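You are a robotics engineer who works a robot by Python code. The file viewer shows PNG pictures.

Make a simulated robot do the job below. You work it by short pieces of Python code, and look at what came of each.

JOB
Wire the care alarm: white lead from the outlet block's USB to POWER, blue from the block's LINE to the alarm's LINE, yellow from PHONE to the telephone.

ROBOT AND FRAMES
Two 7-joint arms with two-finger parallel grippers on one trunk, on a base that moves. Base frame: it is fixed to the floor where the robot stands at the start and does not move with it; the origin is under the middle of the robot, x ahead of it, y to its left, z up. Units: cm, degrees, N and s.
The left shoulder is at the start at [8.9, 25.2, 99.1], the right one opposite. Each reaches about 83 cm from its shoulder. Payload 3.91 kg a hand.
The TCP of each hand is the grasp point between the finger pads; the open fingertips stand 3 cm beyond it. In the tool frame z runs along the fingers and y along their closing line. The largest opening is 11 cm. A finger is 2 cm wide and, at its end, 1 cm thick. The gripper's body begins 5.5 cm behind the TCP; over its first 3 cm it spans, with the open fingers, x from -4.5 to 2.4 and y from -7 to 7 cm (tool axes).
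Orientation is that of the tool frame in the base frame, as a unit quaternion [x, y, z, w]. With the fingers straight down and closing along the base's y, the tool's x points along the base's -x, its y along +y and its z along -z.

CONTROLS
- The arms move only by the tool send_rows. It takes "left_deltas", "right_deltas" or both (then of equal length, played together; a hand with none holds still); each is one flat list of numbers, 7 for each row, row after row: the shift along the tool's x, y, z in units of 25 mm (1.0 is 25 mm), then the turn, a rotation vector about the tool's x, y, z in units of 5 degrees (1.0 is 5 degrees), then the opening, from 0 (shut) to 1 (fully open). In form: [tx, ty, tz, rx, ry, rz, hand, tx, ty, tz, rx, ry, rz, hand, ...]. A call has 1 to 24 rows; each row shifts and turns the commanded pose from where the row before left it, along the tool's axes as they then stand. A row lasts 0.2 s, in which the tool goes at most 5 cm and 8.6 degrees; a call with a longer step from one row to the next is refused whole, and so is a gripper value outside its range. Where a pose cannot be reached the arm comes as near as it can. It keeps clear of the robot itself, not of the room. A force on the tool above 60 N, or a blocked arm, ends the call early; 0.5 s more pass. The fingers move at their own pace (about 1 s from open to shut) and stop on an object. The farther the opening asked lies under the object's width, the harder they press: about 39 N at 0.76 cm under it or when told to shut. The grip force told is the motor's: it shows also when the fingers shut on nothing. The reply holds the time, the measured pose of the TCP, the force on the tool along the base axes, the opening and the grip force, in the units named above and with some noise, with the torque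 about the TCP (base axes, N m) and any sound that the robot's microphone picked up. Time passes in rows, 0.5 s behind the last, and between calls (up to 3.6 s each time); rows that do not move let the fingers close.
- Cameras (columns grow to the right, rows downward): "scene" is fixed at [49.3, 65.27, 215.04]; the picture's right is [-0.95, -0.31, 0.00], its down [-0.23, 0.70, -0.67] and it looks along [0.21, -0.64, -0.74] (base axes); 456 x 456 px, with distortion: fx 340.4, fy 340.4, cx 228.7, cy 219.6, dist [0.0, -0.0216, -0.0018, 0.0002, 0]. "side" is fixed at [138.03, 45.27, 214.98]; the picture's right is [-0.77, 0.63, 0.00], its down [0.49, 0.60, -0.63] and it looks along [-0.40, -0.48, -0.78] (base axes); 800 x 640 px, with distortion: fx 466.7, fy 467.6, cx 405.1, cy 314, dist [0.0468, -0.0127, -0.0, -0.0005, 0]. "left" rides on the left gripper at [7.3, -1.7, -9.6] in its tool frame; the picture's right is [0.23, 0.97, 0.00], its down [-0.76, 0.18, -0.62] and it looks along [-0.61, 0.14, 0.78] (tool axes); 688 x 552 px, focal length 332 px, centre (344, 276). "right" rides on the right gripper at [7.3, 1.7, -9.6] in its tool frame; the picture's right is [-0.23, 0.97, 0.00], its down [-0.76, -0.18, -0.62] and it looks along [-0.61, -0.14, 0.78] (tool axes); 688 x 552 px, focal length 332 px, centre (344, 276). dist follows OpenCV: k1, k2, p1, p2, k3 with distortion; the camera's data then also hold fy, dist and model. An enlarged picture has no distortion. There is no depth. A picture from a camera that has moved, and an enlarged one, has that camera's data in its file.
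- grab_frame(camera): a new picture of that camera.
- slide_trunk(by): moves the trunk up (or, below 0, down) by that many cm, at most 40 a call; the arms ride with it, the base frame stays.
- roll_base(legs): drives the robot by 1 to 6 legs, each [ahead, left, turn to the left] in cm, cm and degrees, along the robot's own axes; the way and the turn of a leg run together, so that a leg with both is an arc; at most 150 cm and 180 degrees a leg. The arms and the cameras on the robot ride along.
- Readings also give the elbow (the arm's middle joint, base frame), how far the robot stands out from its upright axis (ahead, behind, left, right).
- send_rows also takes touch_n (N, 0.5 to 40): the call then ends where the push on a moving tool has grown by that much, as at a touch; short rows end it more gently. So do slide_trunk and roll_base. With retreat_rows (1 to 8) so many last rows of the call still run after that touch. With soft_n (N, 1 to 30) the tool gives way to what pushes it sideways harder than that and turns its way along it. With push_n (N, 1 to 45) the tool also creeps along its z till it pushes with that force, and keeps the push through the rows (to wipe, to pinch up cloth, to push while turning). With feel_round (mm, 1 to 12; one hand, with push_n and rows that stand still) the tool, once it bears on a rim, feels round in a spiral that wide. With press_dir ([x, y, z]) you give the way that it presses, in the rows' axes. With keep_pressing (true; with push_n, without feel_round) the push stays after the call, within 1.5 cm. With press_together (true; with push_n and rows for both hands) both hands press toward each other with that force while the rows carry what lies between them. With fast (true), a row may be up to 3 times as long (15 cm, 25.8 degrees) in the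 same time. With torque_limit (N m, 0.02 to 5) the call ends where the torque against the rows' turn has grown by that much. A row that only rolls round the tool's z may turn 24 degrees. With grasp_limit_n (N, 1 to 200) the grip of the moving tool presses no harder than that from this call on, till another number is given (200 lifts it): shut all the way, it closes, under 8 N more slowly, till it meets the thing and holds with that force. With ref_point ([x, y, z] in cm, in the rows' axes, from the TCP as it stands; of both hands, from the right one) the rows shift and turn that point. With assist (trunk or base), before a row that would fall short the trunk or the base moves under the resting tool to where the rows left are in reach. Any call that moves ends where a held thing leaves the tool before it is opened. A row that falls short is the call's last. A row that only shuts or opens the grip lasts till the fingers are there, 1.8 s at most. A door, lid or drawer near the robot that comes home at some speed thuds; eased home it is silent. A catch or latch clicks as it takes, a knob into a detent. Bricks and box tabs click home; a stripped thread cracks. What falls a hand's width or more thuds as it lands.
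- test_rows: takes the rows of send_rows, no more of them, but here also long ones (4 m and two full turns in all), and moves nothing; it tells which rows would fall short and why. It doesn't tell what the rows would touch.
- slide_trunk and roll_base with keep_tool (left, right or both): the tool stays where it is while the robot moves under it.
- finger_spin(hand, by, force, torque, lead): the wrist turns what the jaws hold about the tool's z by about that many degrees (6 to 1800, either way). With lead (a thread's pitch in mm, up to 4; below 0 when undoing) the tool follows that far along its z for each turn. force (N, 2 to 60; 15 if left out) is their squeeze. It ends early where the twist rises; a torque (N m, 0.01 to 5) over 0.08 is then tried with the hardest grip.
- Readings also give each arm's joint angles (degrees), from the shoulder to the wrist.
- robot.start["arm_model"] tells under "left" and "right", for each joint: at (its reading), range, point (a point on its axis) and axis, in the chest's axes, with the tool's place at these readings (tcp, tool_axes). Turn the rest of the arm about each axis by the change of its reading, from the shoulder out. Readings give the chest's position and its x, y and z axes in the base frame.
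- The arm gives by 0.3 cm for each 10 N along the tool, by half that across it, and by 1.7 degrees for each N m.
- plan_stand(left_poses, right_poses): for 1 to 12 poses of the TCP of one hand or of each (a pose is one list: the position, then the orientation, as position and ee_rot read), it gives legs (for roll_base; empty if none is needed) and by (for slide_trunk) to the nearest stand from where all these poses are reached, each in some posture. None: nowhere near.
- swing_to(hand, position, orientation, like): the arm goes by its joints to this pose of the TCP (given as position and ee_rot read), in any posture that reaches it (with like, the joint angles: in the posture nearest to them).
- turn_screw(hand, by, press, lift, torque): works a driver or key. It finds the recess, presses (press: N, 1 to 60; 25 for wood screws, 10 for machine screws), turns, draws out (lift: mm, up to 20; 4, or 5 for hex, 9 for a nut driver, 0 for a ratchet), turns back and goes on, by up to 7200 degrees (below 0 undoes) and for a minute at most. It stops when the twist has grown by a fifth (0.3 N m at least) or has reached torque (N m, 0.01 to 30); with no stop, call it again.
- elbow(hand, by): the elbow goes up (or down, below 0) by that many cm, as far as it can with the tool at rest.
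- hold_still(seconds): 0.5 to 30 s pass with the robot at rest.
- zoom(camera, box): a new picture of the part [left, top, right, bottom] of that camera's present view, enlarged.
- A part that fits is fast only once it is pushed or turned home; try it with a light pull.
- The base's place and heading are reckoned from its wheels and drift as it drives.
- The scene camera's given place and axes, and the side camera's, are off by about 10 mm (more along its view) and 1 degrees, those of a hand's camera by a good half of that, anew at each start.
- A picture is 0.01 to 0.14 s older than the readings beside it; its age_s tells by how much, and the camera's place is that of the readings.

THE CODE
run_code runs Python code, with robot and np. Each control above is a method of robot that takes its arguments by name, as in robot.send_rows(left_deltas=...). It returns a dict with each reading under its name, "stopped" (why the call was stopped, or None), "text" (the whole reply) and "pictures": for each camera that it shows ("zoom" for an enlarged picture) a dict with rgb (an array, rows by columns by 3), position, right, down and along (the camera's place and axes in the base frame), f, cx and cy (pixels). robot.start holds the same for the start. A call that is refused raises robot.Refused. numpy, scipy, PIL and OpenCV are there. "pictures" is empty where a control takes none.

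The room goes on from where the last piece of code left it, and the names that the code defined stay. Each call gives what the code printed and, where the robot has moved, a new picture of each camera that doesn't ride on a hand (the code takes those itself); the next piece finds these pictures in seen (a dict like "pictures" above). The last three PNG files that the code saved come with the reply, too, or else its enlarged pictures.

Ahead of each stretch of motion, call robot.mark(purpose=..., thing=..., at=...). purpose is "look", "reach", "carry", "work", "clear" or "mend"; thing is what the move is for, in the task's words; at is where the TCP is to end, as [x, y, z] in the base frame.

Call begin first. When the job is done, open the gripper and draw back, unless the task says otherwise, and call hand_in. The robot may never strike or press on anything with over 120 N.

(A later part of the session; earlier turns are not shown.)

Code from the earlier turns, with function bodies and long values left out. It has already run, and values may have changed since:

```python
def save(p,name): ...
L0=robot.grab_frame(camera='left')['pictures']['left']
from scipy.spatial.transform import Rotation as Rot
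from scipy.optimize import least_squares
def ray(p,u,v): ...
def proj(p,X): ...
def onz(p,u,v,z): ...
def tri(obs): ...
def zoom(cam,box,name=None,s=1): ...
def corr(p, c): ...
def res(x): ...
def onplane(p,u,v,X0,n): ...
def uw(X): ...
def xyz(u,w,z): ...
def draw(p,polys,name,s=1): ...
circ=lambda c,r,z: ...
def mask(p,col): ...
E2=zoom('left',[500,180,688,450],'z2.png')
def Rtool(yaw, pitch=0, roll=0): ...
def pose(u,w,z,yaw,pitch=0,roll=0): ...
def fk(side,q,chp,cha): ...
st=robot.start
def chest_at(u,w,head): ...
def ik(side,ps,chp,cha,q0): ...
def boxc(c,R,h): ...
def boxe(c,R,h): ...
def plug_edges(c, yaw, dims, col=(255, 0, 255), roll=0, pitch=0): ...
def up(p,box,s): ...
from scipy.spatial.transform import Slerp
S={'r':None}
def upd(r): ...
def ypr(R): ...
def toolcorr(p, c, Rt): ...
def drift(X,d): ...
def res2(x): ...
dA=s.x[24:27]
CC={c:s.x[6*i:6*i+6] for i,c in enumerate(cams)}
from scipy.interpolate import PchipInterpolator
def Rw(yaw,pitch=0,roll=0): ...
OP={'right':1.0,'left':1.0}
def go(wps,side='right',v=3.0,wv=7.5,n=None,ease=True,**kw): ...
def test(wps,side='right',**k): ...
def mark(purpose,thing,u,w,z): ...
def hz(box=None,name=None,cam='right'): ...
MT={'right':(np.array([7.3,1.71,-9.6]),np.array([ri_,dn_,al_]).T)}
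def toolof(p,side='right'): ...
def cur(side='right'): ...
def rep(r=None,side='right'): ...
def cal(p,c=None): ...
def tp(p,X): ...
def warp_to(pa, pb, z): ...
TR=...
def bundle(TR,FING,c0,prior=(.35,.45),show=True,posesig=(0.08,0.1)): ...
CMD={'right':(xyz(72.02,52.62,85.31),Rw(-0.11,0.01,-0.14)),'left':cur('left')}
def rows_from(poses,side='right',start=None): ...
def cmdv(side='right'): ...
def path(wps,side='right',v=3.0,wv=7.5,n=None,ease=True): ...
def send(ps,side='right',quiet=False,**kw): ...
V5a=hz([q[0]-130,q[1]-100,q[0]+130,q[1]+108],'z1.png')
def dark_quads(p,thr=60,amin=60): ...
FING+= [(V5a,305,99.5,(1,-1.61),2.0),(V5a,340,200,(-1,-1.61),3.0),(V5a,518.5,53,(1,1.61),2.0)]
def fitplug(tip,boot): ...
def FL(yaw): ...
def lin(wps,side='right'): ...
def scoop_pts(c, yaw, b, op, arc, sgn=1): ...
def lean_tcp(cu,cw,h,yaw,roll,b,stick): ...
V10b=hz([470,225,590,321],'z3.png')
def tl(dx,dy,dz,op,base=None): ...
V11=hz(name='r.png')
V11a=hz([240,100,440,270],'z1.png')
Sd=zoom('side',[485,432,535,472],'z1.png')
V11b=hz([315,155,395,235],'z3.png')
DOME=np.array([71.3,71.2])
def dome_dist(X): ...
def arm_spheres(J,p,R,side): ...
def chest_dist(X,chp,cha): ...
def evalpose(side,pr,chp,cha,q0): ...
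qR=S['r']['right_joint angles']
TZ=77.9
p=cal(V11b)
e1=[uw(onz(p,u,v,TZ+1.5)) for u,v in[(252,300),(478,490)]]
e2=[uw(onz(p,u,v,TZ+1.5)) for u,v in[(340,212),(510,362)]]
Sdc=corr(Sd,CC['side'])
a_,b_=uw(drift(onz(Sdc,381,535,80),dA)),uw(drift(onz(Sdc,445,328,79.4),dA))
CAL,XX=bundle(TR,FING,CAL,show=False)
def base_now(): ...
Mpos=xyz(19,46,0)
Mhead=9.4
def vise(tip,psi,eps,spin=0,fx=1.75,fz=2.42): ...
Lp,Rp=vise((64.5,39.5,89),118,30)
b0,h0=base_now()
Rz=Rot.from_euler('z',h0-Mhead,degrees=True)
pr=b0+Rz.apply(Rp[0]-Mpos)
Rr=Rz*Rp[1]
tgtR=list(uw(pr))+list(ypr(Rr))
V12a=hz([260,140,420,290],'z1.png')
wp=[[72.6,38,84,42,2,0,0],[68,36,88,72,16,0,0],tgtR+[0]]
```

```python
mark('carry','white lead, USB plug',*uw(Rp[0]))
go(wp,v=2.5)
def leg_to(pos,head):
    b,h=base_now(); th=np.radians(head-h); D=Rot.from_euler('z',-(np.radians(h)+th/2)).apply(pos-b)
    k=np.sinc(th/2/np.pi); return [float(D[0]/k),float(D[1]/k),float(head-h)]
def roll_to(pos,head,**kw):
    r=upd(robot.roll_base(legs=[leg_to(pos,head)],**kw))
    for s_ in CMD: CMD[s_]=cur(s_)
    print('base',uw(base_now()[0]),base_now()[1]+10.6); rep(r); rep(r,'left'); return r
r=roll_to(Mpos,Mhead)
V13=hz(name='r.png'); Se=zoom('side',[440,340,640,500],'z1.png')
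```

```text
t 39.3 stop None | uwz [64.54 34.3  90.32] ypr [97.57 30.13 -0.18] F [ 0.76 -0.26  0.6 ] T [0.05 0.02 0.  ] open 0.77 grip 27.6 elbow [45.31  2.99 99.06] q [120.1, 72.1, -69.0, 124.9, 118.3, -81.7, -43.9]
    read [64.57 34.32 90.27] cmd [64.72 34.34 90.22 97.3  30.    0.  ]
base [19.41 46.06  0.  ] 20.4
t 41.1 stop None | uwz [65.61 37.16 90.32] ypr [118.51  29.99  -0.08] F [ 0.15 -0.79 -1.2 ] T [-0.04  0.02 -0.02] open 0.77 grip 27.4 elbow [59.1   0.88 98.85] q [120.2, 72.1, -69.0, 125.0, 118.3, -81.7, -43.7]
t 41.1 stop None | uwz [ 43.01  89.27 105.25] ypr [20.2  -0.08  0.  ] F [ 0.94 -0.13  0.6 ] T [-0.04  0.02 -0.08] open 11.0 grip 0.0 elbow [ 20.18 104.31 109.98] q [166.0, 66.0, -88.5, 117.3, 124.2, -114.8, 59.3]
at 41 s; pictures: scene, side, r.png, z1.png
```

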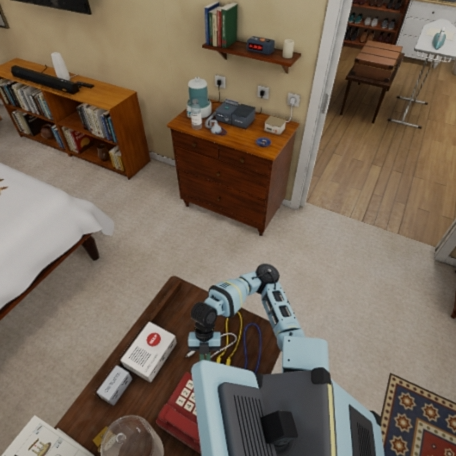

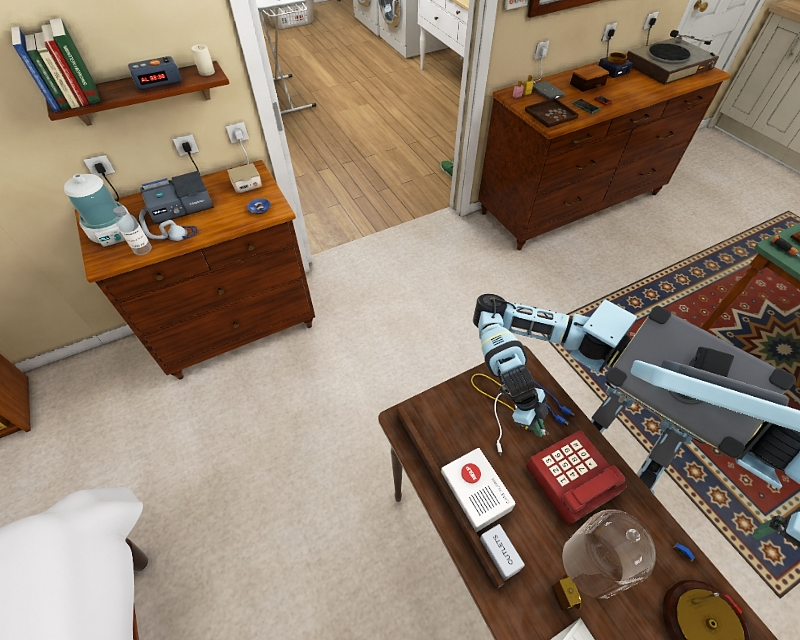

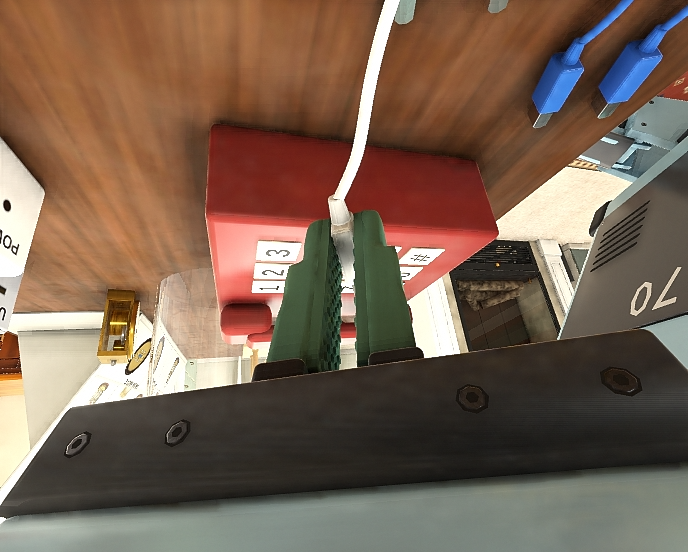

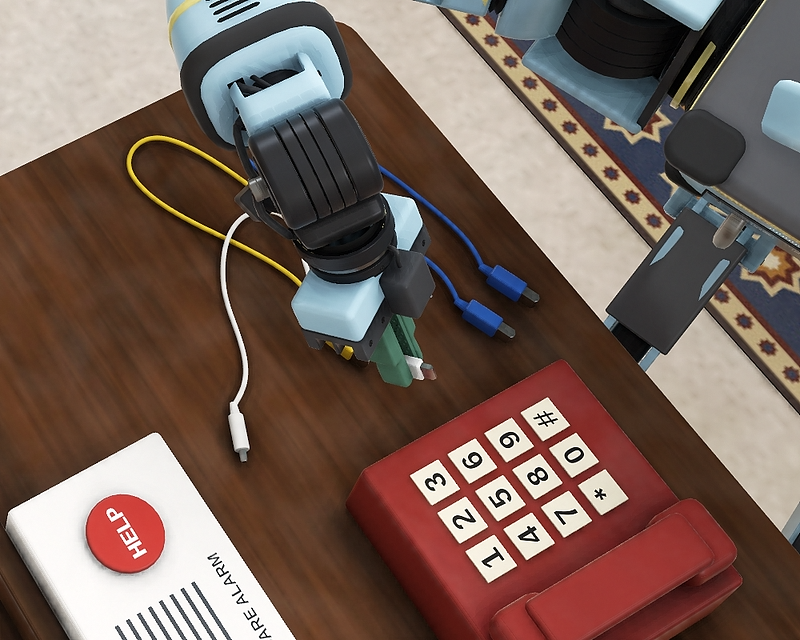

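```python
def chest_now():
    r=S['r']; return np.array(r['chest position']),np.array(r['chest axes'])
def gpath(keys_,side,v=3.0,wv=7.5,n=None,ease=True,start=None,op0=None):
    # keys_: [(pos,Rot,open_cm)]
    p0,R0=start or CMD[side]
    Ps=np.array([p0]+[k[0] for k in keys_]); Rs=Rot.concatenate([R0]+[k[1] for k in keys_]); O=np.array([OP[side]*11 if op0 is None else op0]+[k[2] for k in keys_])
    seg=np.maximum(np.maximum(np.linalg.norm(np.diff(Ps,axis=0),axis=1)/v,np.degrees((Rs[:-1].inv()*Rs[1:]).magnitude())/wv),.3)
    T=np.r_[0,np.cumsum(seg)]; f=PchipInterpolator(T,np.c_[Ps,O]); sl=Slerp(T,Rs)
    n=n or max(1,int(np.ceil(T[-1]*(1.2 if ease else 1))))
    while True:
        s=np.linspace(0,1,n+1)
        if ease: s=0.65*s+0.35*(3*s**2-2*s**3)
        tt=np.minimum(s[1:]*T[-1],T[-1]); B=f(tt); RR=sl(tt)
        ps=[(B[i,:3],RR[i],B[i,3]/11) for i in range(n)]
        rw=np.array(rows_from(ps,side,start=(p0,R0))).reshape(-1,7)
        if np.linalg.norm(rw[:,:3],axis=1).max()<1.95 and np.linalg.norm(rw[:,3:6],axis=1).max()<1.7: return ps
        n+=1
def sim(ps,side,every=2,q=None):
    chp,cha=chest_now(); q=S['r'][side+'_joint angles'] if q is None else q
    for i,(p,R,o) in enumerate(ps):
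        q,txt=evalpose(side,(p,R),chp,cha,q)
        if i%every==0 or i==len(ps)-1: print(i,np.round(uw(p),1),txt)
    return q
def left_for(fx,fz,spin,back=0,fy=0,right=None):
    p,R=right or CMD['right']; a=R.apply([-1,0,0]); upv=R.apply([0,0,-1]); zL=-a
    RL=Rot.from_matrix(np.array([upv,np.cross(zL,upv),zL]).T)*Rot.from_euler('z',spin,degrees=True)
    return p+R.apply([-fx-back-3,fy,fz]),RL
for s0 in (90,0):
    pL,RL=left_for(1.75,2.42,s0,3.0); print(s0,uw(pL))
    mid=xyz(52,65,99)
    ps=gpath([(mid,Slerp([0,1],Rot.concatenate([CMD['left'][1],RL]))(0.6),4),(pL,RL,2.2)],'left',v=4)
    ps2=ps+[(left_for(1.75,2.42,s0,0)[0],RL,.2)]+[left_for(1.75,2.42,s0-k*22.5,0)+(.2,) for k in (1,2,3,4)]
    sim(ps2,'left'); print(len(ps),robot.test_rows(left_deltas=rows_from(ps2[:24],'left'))['text'])
```

```text
90 [61.82 44.12 92.09]
0 [ 43.7  87.2 104.8] err 0.0 q [ 165.   65.  -88.  119.  126. -110.   62.] elbow [ 21. 104. 110.] wrist [ 43.  88. 124.] dome 22.1 chest 13.5 low 93.6
2 [ 45.5  82.  103.6] err 0.0 q [163.  62. -88. 122. 128. -99.  68.] elbow [ 23. 104. 110.] wrist [ 44.  85. 122.] dome 19.2 chest 9.9 low 93.6
4 [ 47.7  76.  102. ] err 0.0 q [160.  58. -87. 126. 128. -85.  75.] elbow [ 25. 103. 111.] wrist [ 45.  82. 120.] dome 15.4 chest 6.5 low 93.6
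6 [ 50.2  69.5 100.3] err 0.0 q [156.  52. -88. 129. 124. -69.  83.] elbow [ 29. 102. 111.] wrist [ 46.  78. 117.] dome 12.1 chest 4.6 low 93.6
8 [52.9 62.8 98.4] err 0.0 q [153.  44. -90. 131. 114. -53.  93.] elbow [ 33. 101. 111.] wrist [ 48.  73. 113.] dome 9.3 chest 3.4 low 93.6
10 [55.7 56.5 96.4] err 0.0 q [150.  34. -93. 130.  99. -41. 106.] elbow [ 38.  97. 111.] wrist [ 49.  69. 110.] dome 8.0 chest 3.5 low 93.6
12 [58.4 50.8 94.5] err 0.0 q [144.  25. -95. 126.  81. -35. 121.] elbow [ 43.  94. 109.] wrist [ 51.  64. 106.] dome 8.7 chest 4.8 low 93.0
14 [60.8 46.  92.8] err 0.0 q [137.  17. -93. 121.  65. -34. 131.] elbow [ 46.  90. 105.] wrist [ 53.  60. 103.] dome 6.0 chest 6.6 low 90.5
16 [63.1 41.8 90.6] err 0.0 q [131.   9. -93. 114.  57. -33. 134.] elbow [ 49.  86. 102.] wrist [ 55.  56. 100.] dome 4.1 chest 8.5 low 88.0
18 [63.1 41.8 90.6] err 0.0 q [120.   9. -83. 114.  58. -44. 168.] elbow [49. 86. 96.] wrist [ 55.  56. 100.] dome 3.8 chest 9.1 low 88.9
20 [63.1 41.8 90.6] err 0.0 q [ 72. -17. -43. 114.  39. -89. 172.] elbow [42. 69. 75.] wrist [ 55.  56. 100.] dome 8.0 chest 9.1 low 69.5
16 every row is in reach
0 [61.82 44.12 92.09]
0 [ 43.4  87.9 105. ] err 0.0 q [ 166.   65.  -89.  117.  126. -113.   64.] elbow [ 21. 104. 110.] wrist [ 44.  89. 124.] dome 22.4 chest 14.1 low 93.6
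2 [ 44.5  84.4 104.2] err 0.0 q [ 165.   62.  -91.  117.  131. -106.   76.] elbow [ 22. 104. 111.] wrist [ 45.  87. 123.] dome 19.8 chest 12.2 low 93.6
4 [ 46.1  80.1 103.2] err 0.0 q [163.  59. -92. 118. 136. -97.  88.] elbow [ 24. 103. 111.] wrist [ 47.  85. 121.] dome 16.6 chest 10.9 low 93.6
6 [ 48.   75.  101.8] err 0.0 q [161.  55. -94. 120. 138. -84. 101.] elbow [ 26. 103. 111.] wrist [ 49.  83. 119.] dome 13.0 chest 10.8 low 93.6
8 [ 50.2  69.3 100.2] err 0.0 q [159.  51. -96. 123. 138. -69. 115.] elbow [ 29. 102. 112.] wrist [ 50.  80. 116.] dome 9.6 chest 9.1 low 93.6
10 [52.7 63.4 98.5] err 0.0 q [157.  45. -99. 125. 135. -52. 130.] elbow [ 32. 100. 112.] wrist [ 51.  76. 113.] dome 7.0 chest 8.9 low 93.6
12 [55.4 57.4 96.6] err 0.0 q [ 158.   35. -105.  126.  129.  -33.  146.] elbow [ 36.  97. 114.] wrist [ 52.  71. 109.] dome 5.8 chest 7.9 low 93.6
14 [58.2 51.5 94.7] err 0.0 q [ 165.   21. -117.  124.  127.   -9.  162.] elbow [ 39.  91. 119.] wrist [ 53.  66. 106.] dome 6.8 chest 6.9 low 93.6
16 [60.7 46.3 92.9] err 0.0 q [ 170.    6. -124.  120.  145.    9.  158.] elbow [ 42.  83. 121.] wrist [ 54.  61. 103.] dome 7.5 chest 5.8 low 91.7
18 [63.1 41.8 90.6] err 0.0 q [ 168.   -4. -125.  114.  151.   15.  159.] elbow [ 44.  77. 120.] wrist [ 55.  56. 100.] dome 7.7 chest 5.6 low 89.4
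20 [63.1 41.8 90.6] err 2.4 q [ 153.    5. -117.  113.  164.   12.  172.] elbow [ 47.  83. 113.] wrist [56. 58. 98.] dome 4.2 chest 8.4 low 88.9
22 [63.1 41.8 90.6] err 8.9 q [116.  14. -99. 117. 164.  24. 172.] elbow [47. 89. 93.] wrist [53. 59. 89.] dome 5.1 chest 12.1 low 83.2
18 left hand would fall short: row 21, 22, 23 (row 21: joint 5, 7 at its end (1 is at the shoulder); short by 0.1 cm and 16.0 degrees; another posture of the arm reaches the last pose; with assist the robot looks for a place from which the rows are in reach)
at 41 s; pictures: scene, side
```

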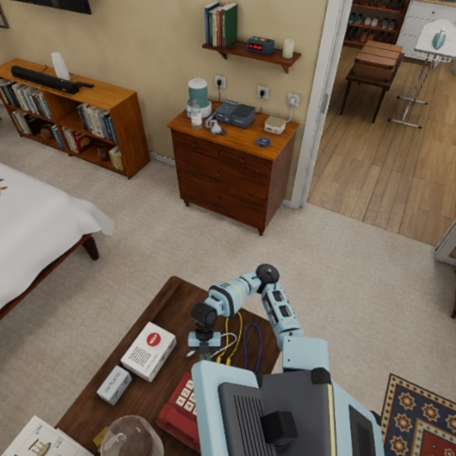

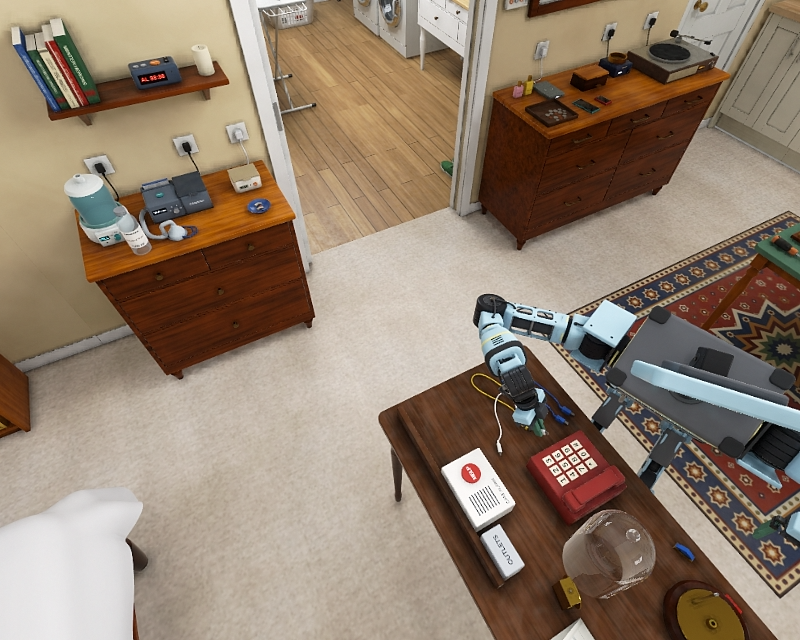

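```python
RV=(xyz(65.6,37.0,93.8),Rw(118.5,30,0))
pL,RL=left_for(1.75,2.42,180,2.5,right=RV); print(uw(pL))
mid=xyz(51.5,66,101)
psL=gpath([(mid,Slerp([0,1],Rot.concatenate([CMD['left'][1],RL]))(0.55),4),(pL,RL,1.8)],'left',v=4)
ps2=psL+[(left_for(1.75,2.42,180,0,right=RV)[0],RL,.2)]+[left_for(1.75,2.42,180-k*22.5,0,right=RV)+(.2,) for k in (1,2,3,4)]
sim(ps2,'left')
psR=gpath([RV+(0,)],'right',n=len(ps2))
print(len(psL),robot.test_rows(left_deltas=rows_from(ps2[:24],'left'),right_deltas=rows_from(psR[:24],'right'))['text'])
print('camera cube',[np.round(uw(p+R.apply([8.1,-1.9,-10.6])),1).tolist() for p,R,o in ps2[::2]])
```

```text
[62.03 43.58 95.33]
0 [ 43.5  87.5 105. ] err 0.0 q [ 165.   65.  -88.  119.  124. -111.   58.] elbow [ 21. 104. 110.] wrist [ 43.  88. 124.] dome 22.6 chest 13.8 low 93.6
2 [ 45.   83.2 104.3] err 0.0 q [ 164.   63.  -85.  124.  124. -102.   57.] elbow [ 22. 104. 110.] wrist [ 42.  85. 123.] dome 20.7 chest 10.7 low 93.6
4 [ 46.8  78.  103.4] err 0.0 q [162.  60. -83. 129. 122. -90.  55.] elbow [ 24. 104. 111.] wrist [ 42.  81. 121.] dome 17.2 chest 6.9 low 93.6
6 [ 49.1  72.1 102.3] err 0.0 q [158.  54. -81. 133. 116. -78.  53.] elbow [ 27. 103. 111.] wrist [ 42.  77. 119.] dome 14.0 chest 3.0 low 93.6
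8 [ 51.6  65.9 101. ] err 0.0 q [154.  47. -81. 135. 106. -66.  52.] elbow [ 31. 101. 112.] wrist [ 43.  73. 117.] dome 11.8 chest 2.1 low 93.6
10 [54.3 59.5 99.5] err 0.0 q [150.  38. -83. 134.  93. -56.  53.] elbow [ 37.  98. 111.] wrist [ 45.  69. 113.] dome 9.4 chest 4.6 low 93.6
12 [57.1 53.5 98. ] err 0.0 q [145.  28. -85. 130.  80. -48.  51.] elbow [ 41.  95. 109.] wrist [ 48.  65. 110.] dome 8.3 chest 4.9 low 93.6
14 [59.8 48.  96.6] err 0.0 q [140.  20. -87. 124.  71. -41.  47.] elbow [ 45.  91. 107.] wrist [ 51.  61. 107.] dome 8.8 chest 6.0 low 93.6
16 [62.  43.6 95.3] err 0.0 q [136.  13. -89. 117.  66. -35.  40.] elbow [ 48.  88. 105.] wrist [ 54.  58. 105.] dome 5.9 chest 7.5 low 91.4
18 [63.1 41.7 94.1] err 0.0 q [129.   9. -86. 113.  64. -40.  60.] elbow [ 49.  86. 102.] wrist [ 55.  56. 104.] dome 4.5 chest 8.1 low 91.3
20 [63.1 41.7 94.1] err 0.0 q [120.   8. -77. 113.  62. -49.  98.] elbow [49. 86. 97.] wrist [ 55.  56. 104.] dome 4.0 chest 7.8 low 90.7
21 [63.1 41.7 94.1] err 0.0 q [115.   6. -73. 113.  61. -53. 117.] elbow [49. 85. 94.] wrist [ 55.  56. 104.] dome 3.9 chest 6.4 low 88.3
17 every row is in reach
camera cube [[35.9, 83.5, 115.3], [35.8, 80.8, 113.9], [36.2, 77.6, 111.7], [37.5, 74.1, 108.9], [39.7, 70.3, 105.6], [42.9, 66.1, 102.3], [46.6, 61.9, 99.0], [50.5, 57.8, 96.0], [54.0, 54.3, 93.6], [52.8, 50.4, 93.5], [51.1, 46.4, 98.2]]
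at 41 s; pictures: scene, side
```

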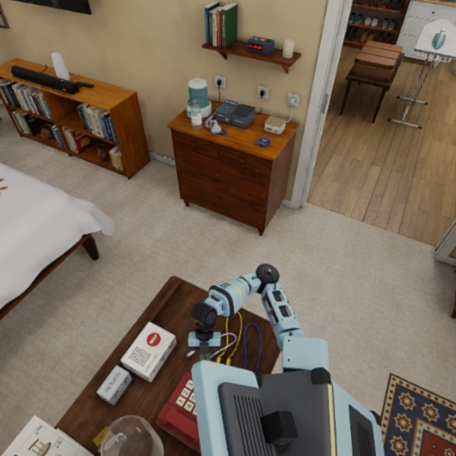

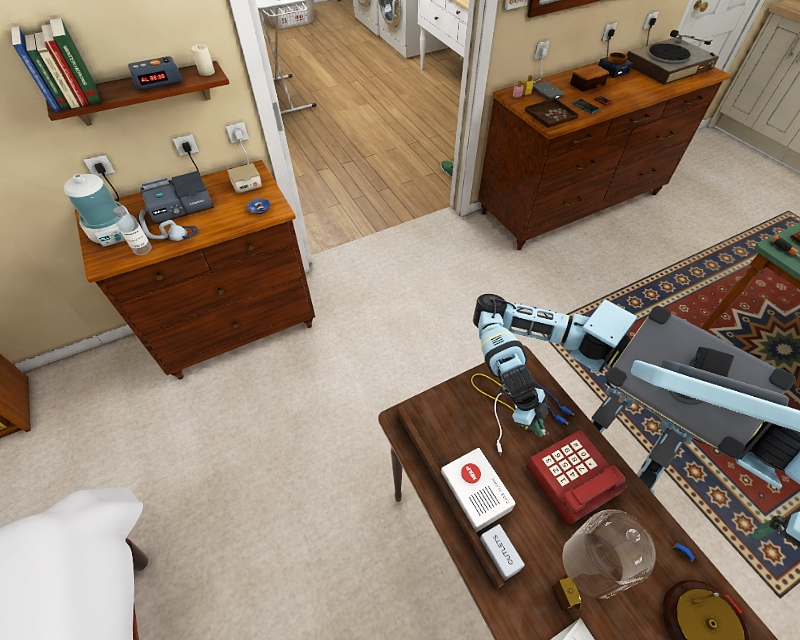

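```python
print('POWER predicted',proj(cal(V13),XX['POWER']),'seen (7,206)',uw(onz(cal(V13),7,206,81.37)))
def send2(psL,psR,quiet=False,**kw):
    assert len(psL)==len(psR)
    while psL:
        a,psL=psL[:24],psL[24:]; b,psR=psR[:24],psR[24:]
        r=upd(robot.send_rows(left_deltas=rows_from(a,'left'),right_deltas=rows_from(b,'right'),**kw))
        OP['left']=a[-1][2]; OP['right']=b[-1][2]
        for s_,x in (('left',a),('right',b)):
            CMD[s_]=cur(s_) if r['stopped'] else x[-1][:2]
            if not quiet: rep(r,s_); print('    read',uw(r[s_+'_position']),'cmd',cmdv(s_))
        if r['stopped']: break
    return r
mid=xyz(52.5,66,100)
psL=gpath([(mid,Slerp([0,1],Rot.concatenate([CMD['left'][1],RL]))(0.55),4),(pL,RL,1.8)],'left',v=4)
psR=gpath([RV+(0,)],'right',n=len(psL))
mark('reach','white lead, USB plug: left hand to its metal tip',*uw(left_for(1.75,2.42,180,0,right=RV)[0]))
r=send2(psL,psR)
L2=hz(name='l.png',cam='left'); L2a=hz([250,140,430,284],'z1.png',cam='left'); V14=hz(name='r.png')
```

```text
POWER predicted [ -3.52 201.17] seen (7,206) [82.04 47.64 81.37]
t 45.2 stop None | uwz [62.34 43.61 95.34] ypr [-61.4   60.09   0.22] F [-0.29  0.45  0.2 ] T [-0.02 -0.    0.04] open 1.81 grip 0.1 elbow [ 47.95  88.09 101.46] q [128.5, 12.5, -83.1, 116.4, 65.3, -41.7, 35.2]
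    read [62.1  43.57 95.45] cmd [ 62.03  43.58  95.33 -61.5   60.     0.  ]
t 45.2 stop None | uwz [65.53 36.9  93.74] ypr [118.66  30.11  -0.11] F [ 0.17 -0.37  0.6 ] T [-0.03  0.04  0.01] open 0.77 grip 27.6 elbow [ 59.5    1.77 100.19] q [123.0, 70.7, -66.3, 123.1, 121.6, -85.7, -41.8]
    read [65.66 36.93 93.71] cmd [ 65.6  37.   93.8 118.5  30.    0. ]
at 45 s; pictures: scene, side, l.png, z1.png, r.png
```

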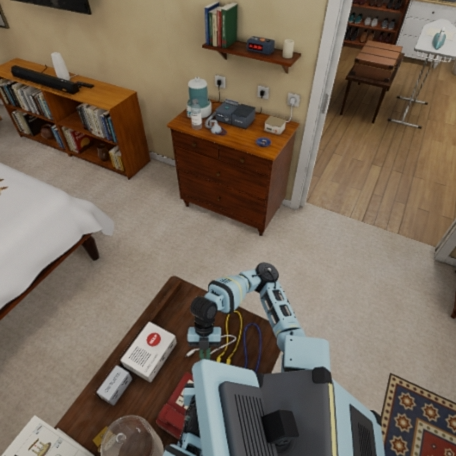

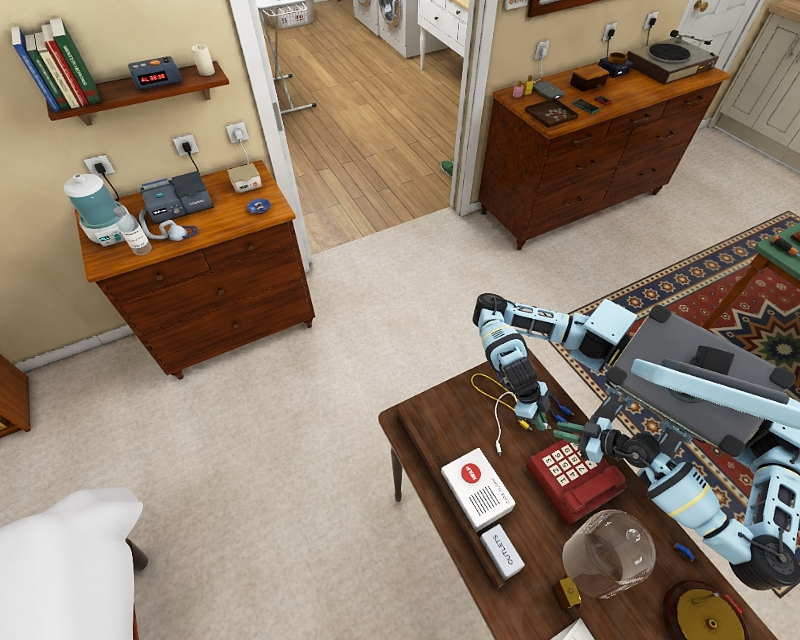

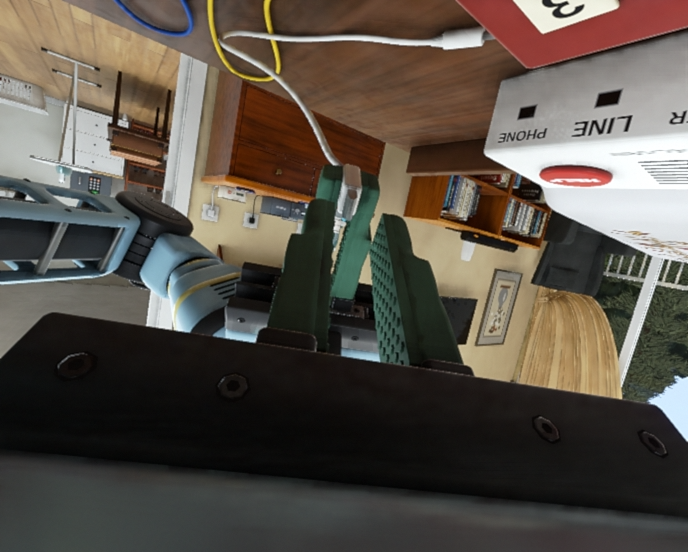

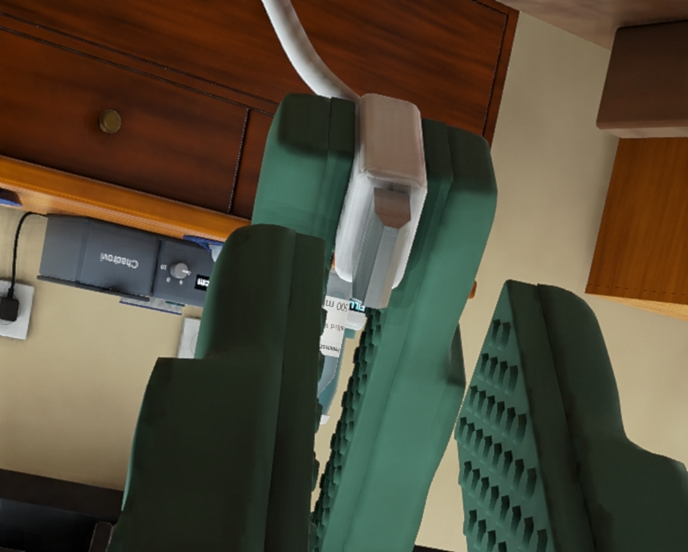

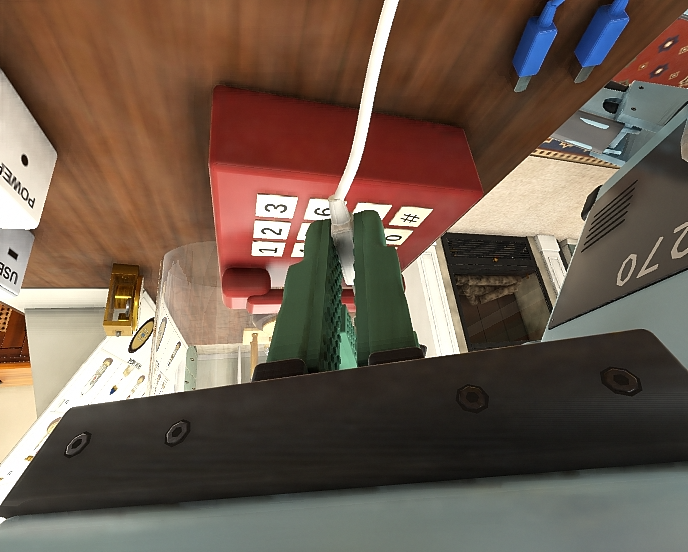

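```python
def calL(p,c=None): return toolcorr(p,CALL if c is None else c,toolof(p,'left')[1])
def tpL(p,X): t,R=toolof(p,'left'); return t+R.apply(X)
FL_=[(E2,277,115,(1,5.5),2),(E2,236,185,(-1,5.5),3),(L0,215.5,176,(1,-5.5),1),(L0,215.5,220,(-1,-5.5),1.5),(L2a,325,238,(1,-.905),2),(L2a,507,279,(1,.905),2),(L2a,456,437,(-1,.905),4)]
def fL(c):
    r=list(c[:3]/.35)+list(np.degrees(c[3:])/.45)
    for p,u,v,(sx,y),s_ in FL_: r+=list((proj(calL(p,c),tpL(p,[sx*.9,y,2.98]))-[u,v])/s_)
    return np.array(r)
s=least_squares(fL,np.zeros(6)); CALL=s.x; print(CALL[:3],np.degrees(CALL[3:]),s.fun[6:])
def tool_box(pose,c,h,col): 
    p,R=pose; return [([p+R.apply(e[0]),p+R.apply(e[1])],col) for e in boxe(np.array(c,float),np.eye(3),np.array(h)/2)]
def overlay(pic,pose,gap,body,tip,fx,fz,name,side='left'):
    pl=tool_box(pose,[-fx+body[0]/2,0,fz],body,(255,0,255))+tool_box(pose,[-fx-tip[0]/2,0,fz],tip,(255,255,0))
    for sg in (1,-1): pl+=tool_box(pose,[0,sg*(gap/2+.45),2.25],[1.8,.9,1.5],(0,255,255))
    draw(calL(pic) if side=='left' else cal(pic),pl,name)
overlay(L2a,cur(),.77,(2.55,.85,1.56),(1.0,.45,1.2),1.6,2.42,'z1.png')
save(up(cal(V12a),(200,150,520,552),2),'z2.png')
overlay(up(V12a,(200,150,520,552),2),toolof(V12a),.77,(2.55,.85,1.56),(1.0,.45,1.2),1.6,2.42,'z2.png','right')
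```

```text
[-0.72 -0.17  0.73] [ 0.39  0.23 -0.13] [ 0.71  0.09  0.63 -0.32 -0.95  0.24 -0.5  -0.88  2.84  1.87 -2.56  0.2  -0.54 -4.06]
at 45 s; pictures: z1.png, z2.png
```

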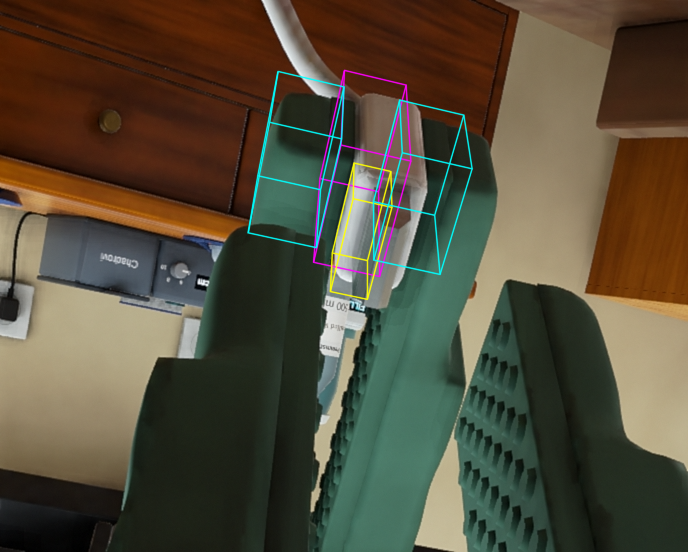

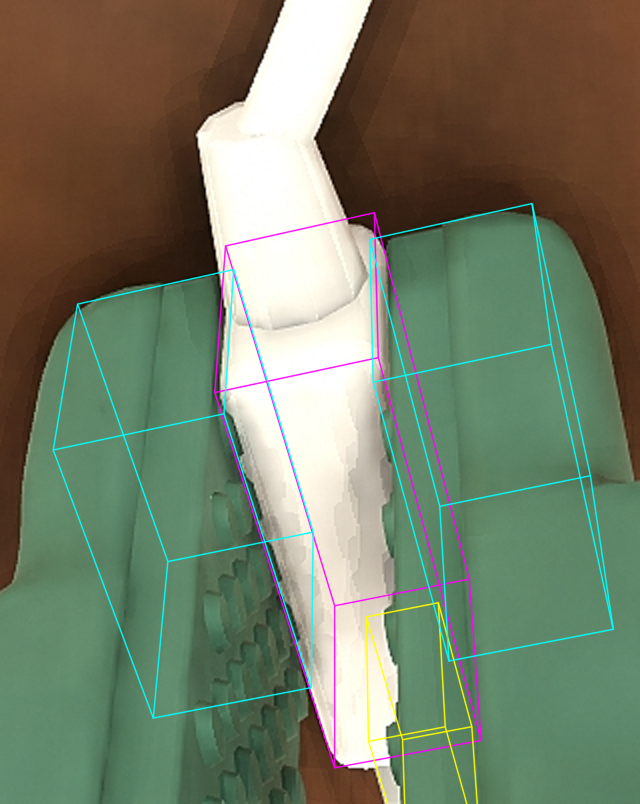

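```python
def in_tool(pic,u,v,axis,val,side='left'):
    t,R=toolof(pic,side); o,d=ray(calL(pic) if side=='left' else cal(pic),u,v); o=R.inv().apply(o-t); d=R.inv().apply(d)
    return o+d*(val-o[axis])/d[axis]
for z in (4.45,4.65,4.85): print(z,in_tool(L2a,385,268,2,z))
def setpose(pic,pose,side='right'):
    q=dict(pic); q['position']=pose[0]+pose[1].apply(MT[side][0]); Rc=pose[1].as_matrix()@MT[side][1]
    q['right'],q['down'],q['along']=Rc.T; return q
overlay(setpose(L2a,CMD['left'],'left'),CMD['right'],.77,(2.55,.85,1.56),(1.0,.45,1.2),1.6,2.42,'z1.png')
```

```text
4.45 [ 0.02 -0.1   4.45]
4.65 [-0.08 -0.08  4.65]
4.85 [-0.18 -0.05  4.85]
at 45 s; pictures: z1.png
```

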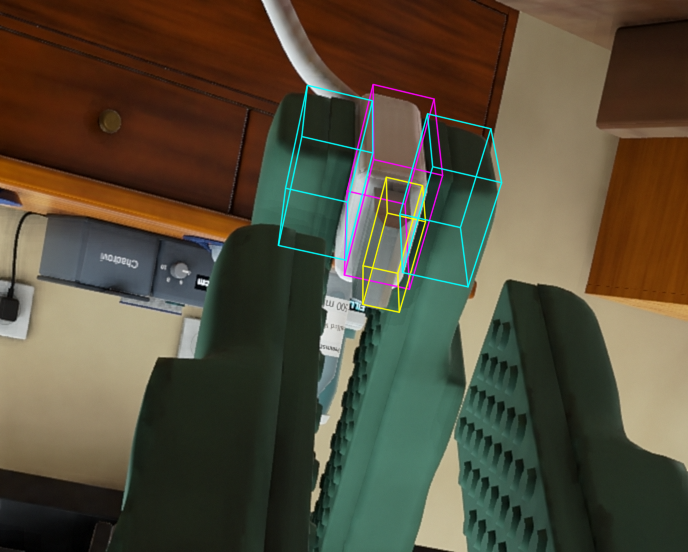

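```python
def tls(side,dx,dy,dz,op,rz=0,base=None):
    p,R=base or CMD[side]; return (p+R.apply([dx,dy,dz]),R*Rot.from_euler('z',rz,degrees=True),op/11)
ps=[tls('left',-.03,-.05,.6,1.8),tls('left',-.06,-.08,1.4,1.6),tls('left',-.08,-.09,2.1,1.4),tls('left',-.08,-.09,2.45,1.2)]
send(ps,'left',quiet=True)
r=send([tls('left',0,0,0,0)],'left',grasp_limit_n=20); rep(r)
L3a=hz([250,140,430,284],'z1.png',cam='left')
```

```text
t 47.2 stop None | uwz [63.15 41.52 94.14] ypr [-61.44  60.04   0.25] F [-0.25  0.77  0.2 ] T [-0.01  0.02  0.  ] open 0.39 grip 17.1 elbow [ 49.06  85.93 100.41] q [127.1, 8.8, -84.0, 113.0, 62.9, -41.5, 35.5]
    read [63.06 41.57 94.16] cmd [ 62.98  41.64  94.17 -61.5   60.     0.  ]
t 47.2 stop None | uwz [65.52 36.9  93.74] ypr [118.67  30.11  -0.1 ] F [-0.13 -0.94 -0.5 ] T [0.01 0.   0.03] open 0.77 grip 28.0 elbow [ 59.46   1.21 100.31] q [123.0, 70.8, -66.3, 123.1, 121.6, -85.7, -41.8]
at 47 s; pictures: scene, side, z1.png
```

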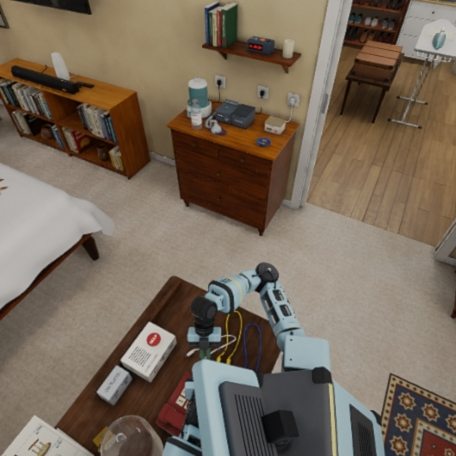

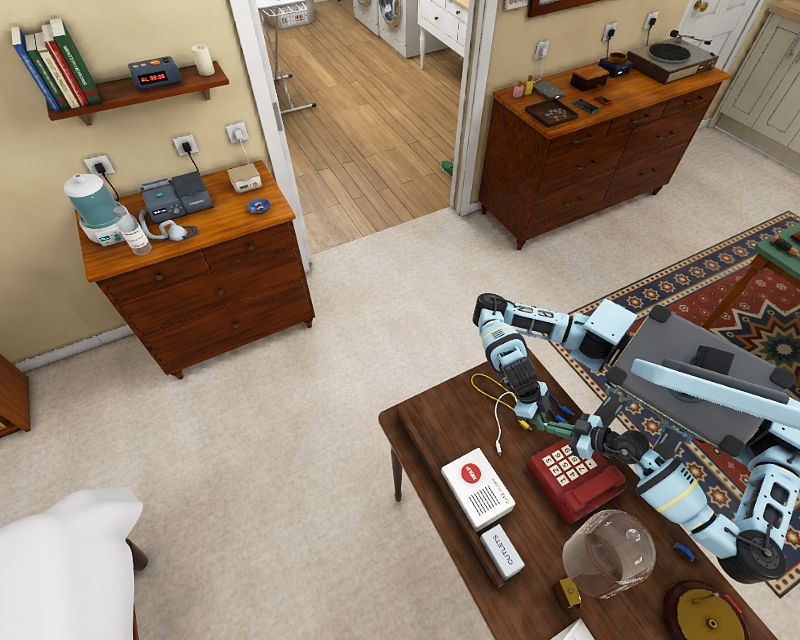

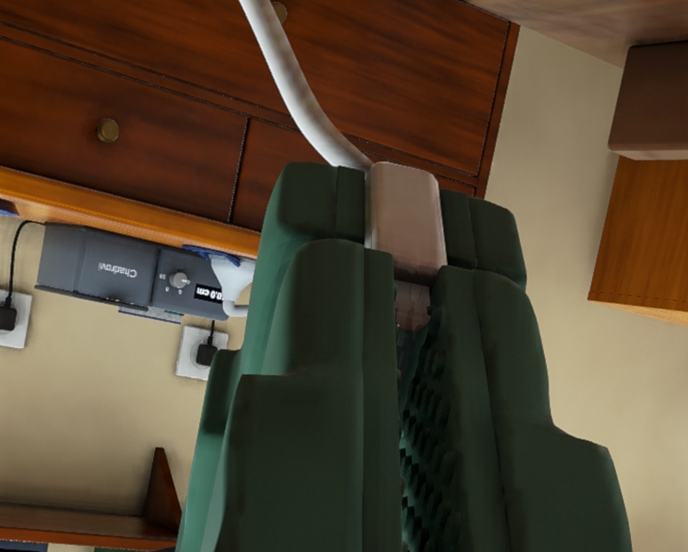

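```python
mark('work','white lead, USB plug: quarter turn',*uw(CMD['left'][0]))
send([tls('right',0,0,0,2.8)],'right',quiet=True)
psL=[tls('left',0,0,0,0,rz=-a) for a in (14,36,58,78,90)]
send(psL,'left')
L4a=hz([250,140,430,284],'z1.png',cam='left'); V15a=hz([260,150,430,300],'z2.png')
```

```text
t 49.4 stop None | uwz [63.16 41.57 94.21] ypr [ 28.75  -0.21 -59.89] F [ 0.58 -0.4   0.4 ] T [ 0.02 -0.05  0.02] open 0.39 grip 17.0 elbow [49.23 83.46 90.83] q [109.4, 4.1, -67.5, 113.2, 59.6, -59.6, 113.6]
    read [62.98 41.75 94.22] cmd [ 62.98  41.64  94.17  28.5   -0.   -60.  ]
at 49 s; pictures: scene, side, z1.png, z2.png
```

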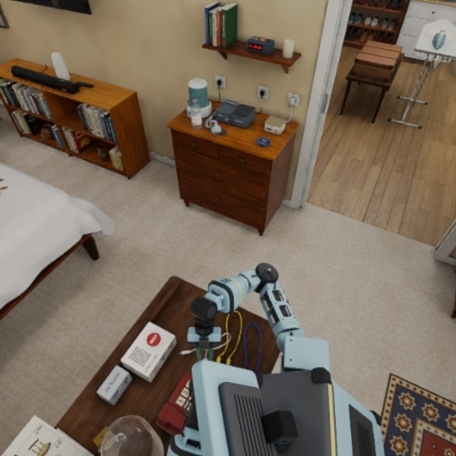

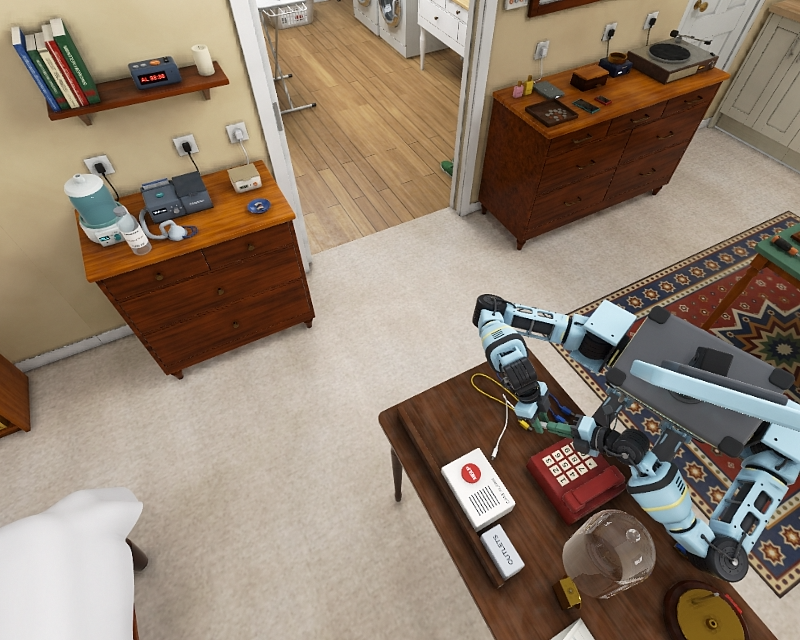

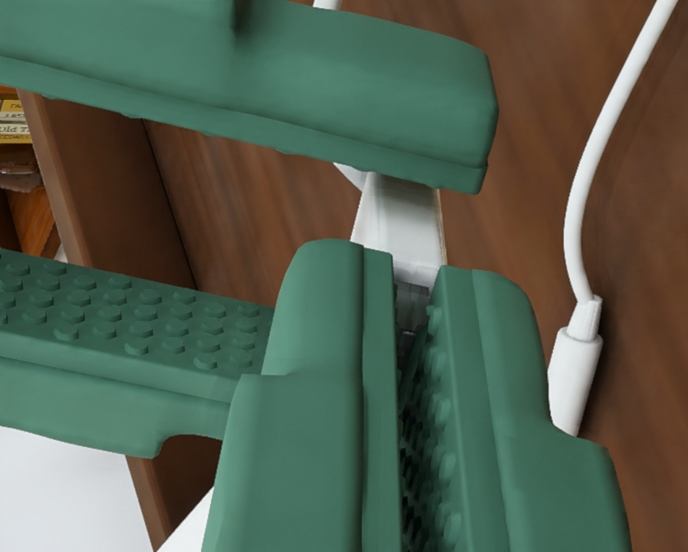

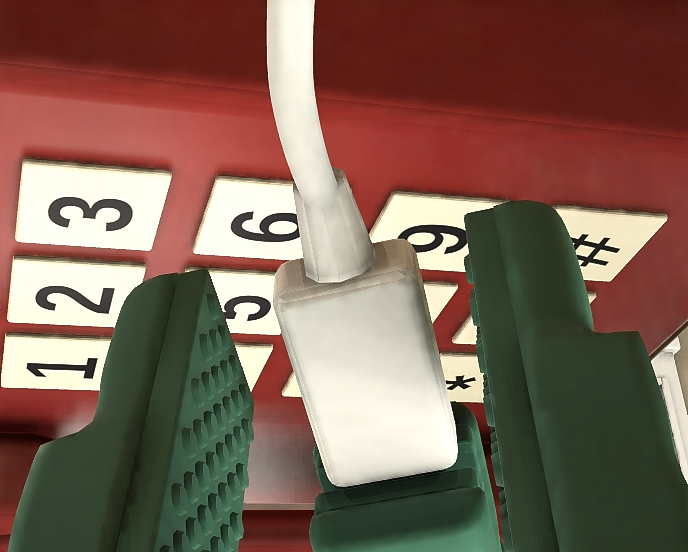

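```python
overlay(V15a,toolof(V15a),2.8,(2.55,1.56,.85),(1.0,1.2,.45),1.6,2.42,'z1.png','right')
E3=zoom('side',[640,500,800,628],'z2.png')
chp,cha=chest_now(); p_,R_,J=fk('left',S['r']['left_joint angles'],chp,cha); C,rad=arm_spheres(J,p_,R_,'left'); print(np.c_[uw(C),rad,dome_dist(C)-rad])
```

```text
[[ 18.61  72.61  99.3    5.8   39.24]
 [ 23.68  74.41  97.88   5.8   34.23]
 [ 28.75  76.22  96.46   5.8   29.34]
 [ 33.83  78.03  95.05   5.8   24.59]
 [ 38.9   79.83  93.63   5.8   20.03]
 [ 43.98  81.64  92.21   5.8   15.75]
 [ 49.05  83.45  90.79   5.8   11.89]
 [ 49.96  79.34  92.73   5.    10.14]
 [ 50.86  75.23  94.66   5.5    7.63]
 [ 51.77  71.12  96.6    6.5    5.33]
 [ 52.68  67.02  98.54   7.3    4.12]
 [ 53.4   63.73 100.08   7.3    4.57]
 [ 54.19  60.17 101.76   5.     8.1 ]
 [ 55.09  56.06 103.7    6.     9.33]
 [ 57.57  51.5  100.69   5.    11.52]
 [ 59.    48.85  94.91   3.3   14.51]
 [ 60.71  45.79 100.97   3.3   16.75]
 [ 62.28  49.14  98.18   2.5   13.64]
 [ 51.93  44.95 101.17   2.2   22.93]
 [ 62.13  43.14  95.19   2.2   19.62]]
at 49 s; pictures: z1.png, z2.png
```

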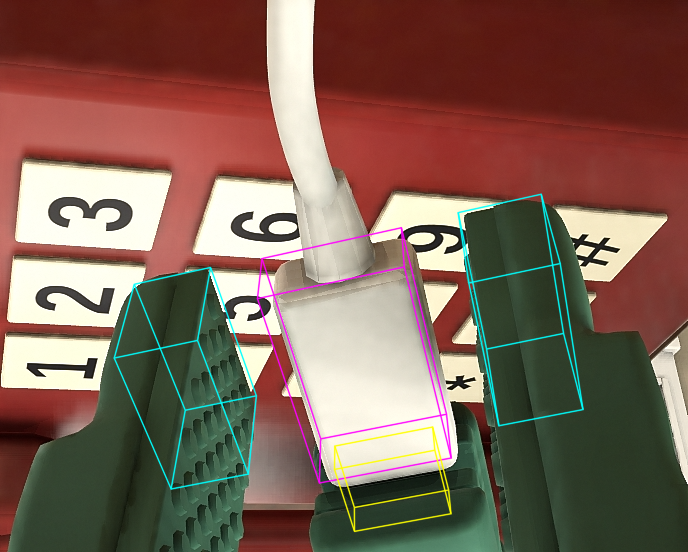

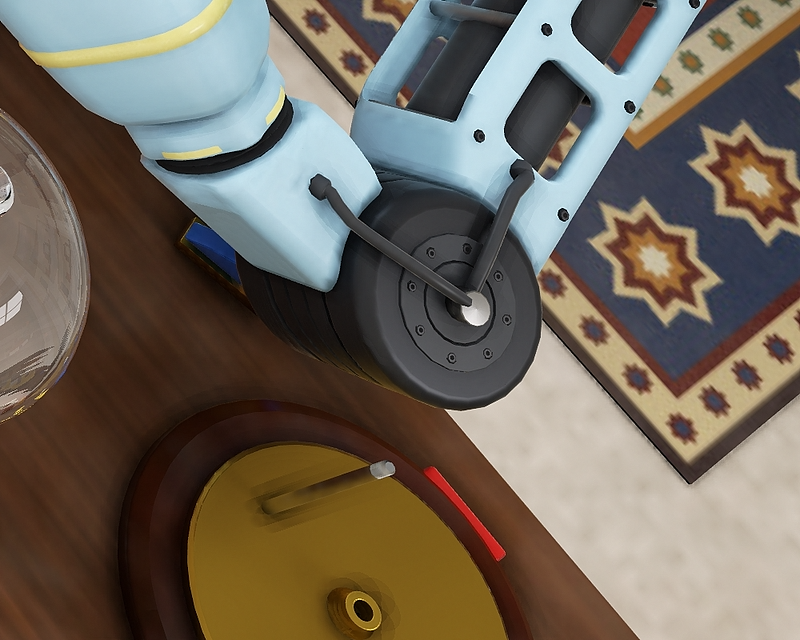

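```python
mark('reach','white lead, USB plug',*uw(CMD['right'][0]))
send([tls('right',-.05,.08,.15,2.0)],'right',quiet=True)
r=send([tls('right',0,0,0,0)],'right',grasp_limit_n=200)
mark('clear','white lead, USB plug: left hand',*uw(tls('left',0,0,-10,2)[0]))
send([tls('left',0,0,0,1.8),tls('left',0,0,-.8,2.0),tls('left',0,0,-2.5,2.2)],'left',quiet=True)
r=upd(robot.elbow(hand='left',by=14)); rep(r,'left')
L5a=hz([250,120,430,264],'z1.png',cam='left'); V16a=hz([270,170,410,330],'z2.png')
```

```text
t 50.7 stop None | uwz [65.43 37.07 93.71] ypr [118.58  30.16  -0.06] F [-0.65 -0.33  0.3 ] T [-0.03  0.    0.03] open 1.5 grip 38.9 elbow [59.4   1.45 99.81] q [123.4, 70.7, -65.9, 123.3, 121.9, -86.0, -41.4]
    read [65.63 36.93 93.88] cmd [ 65.47  37.07  93.7  118.5   30.     0.  ]
t 53.4 stop None | uwz [62.15 43.39 95.62] ypr [ 28.78  -0.2  -59.94] F [ 0.12 -0.08  0.6 ] T [-0.    0.01  0.  ] open 2.15 grip 0.0 elbow [ 47.66  88.07 105.43] q [135.8, 12.7, -88.8, 116.4, 66.1, -35.5, 130.3]
at 53 s; pictures: scene, side, z1.png, z2.png
```

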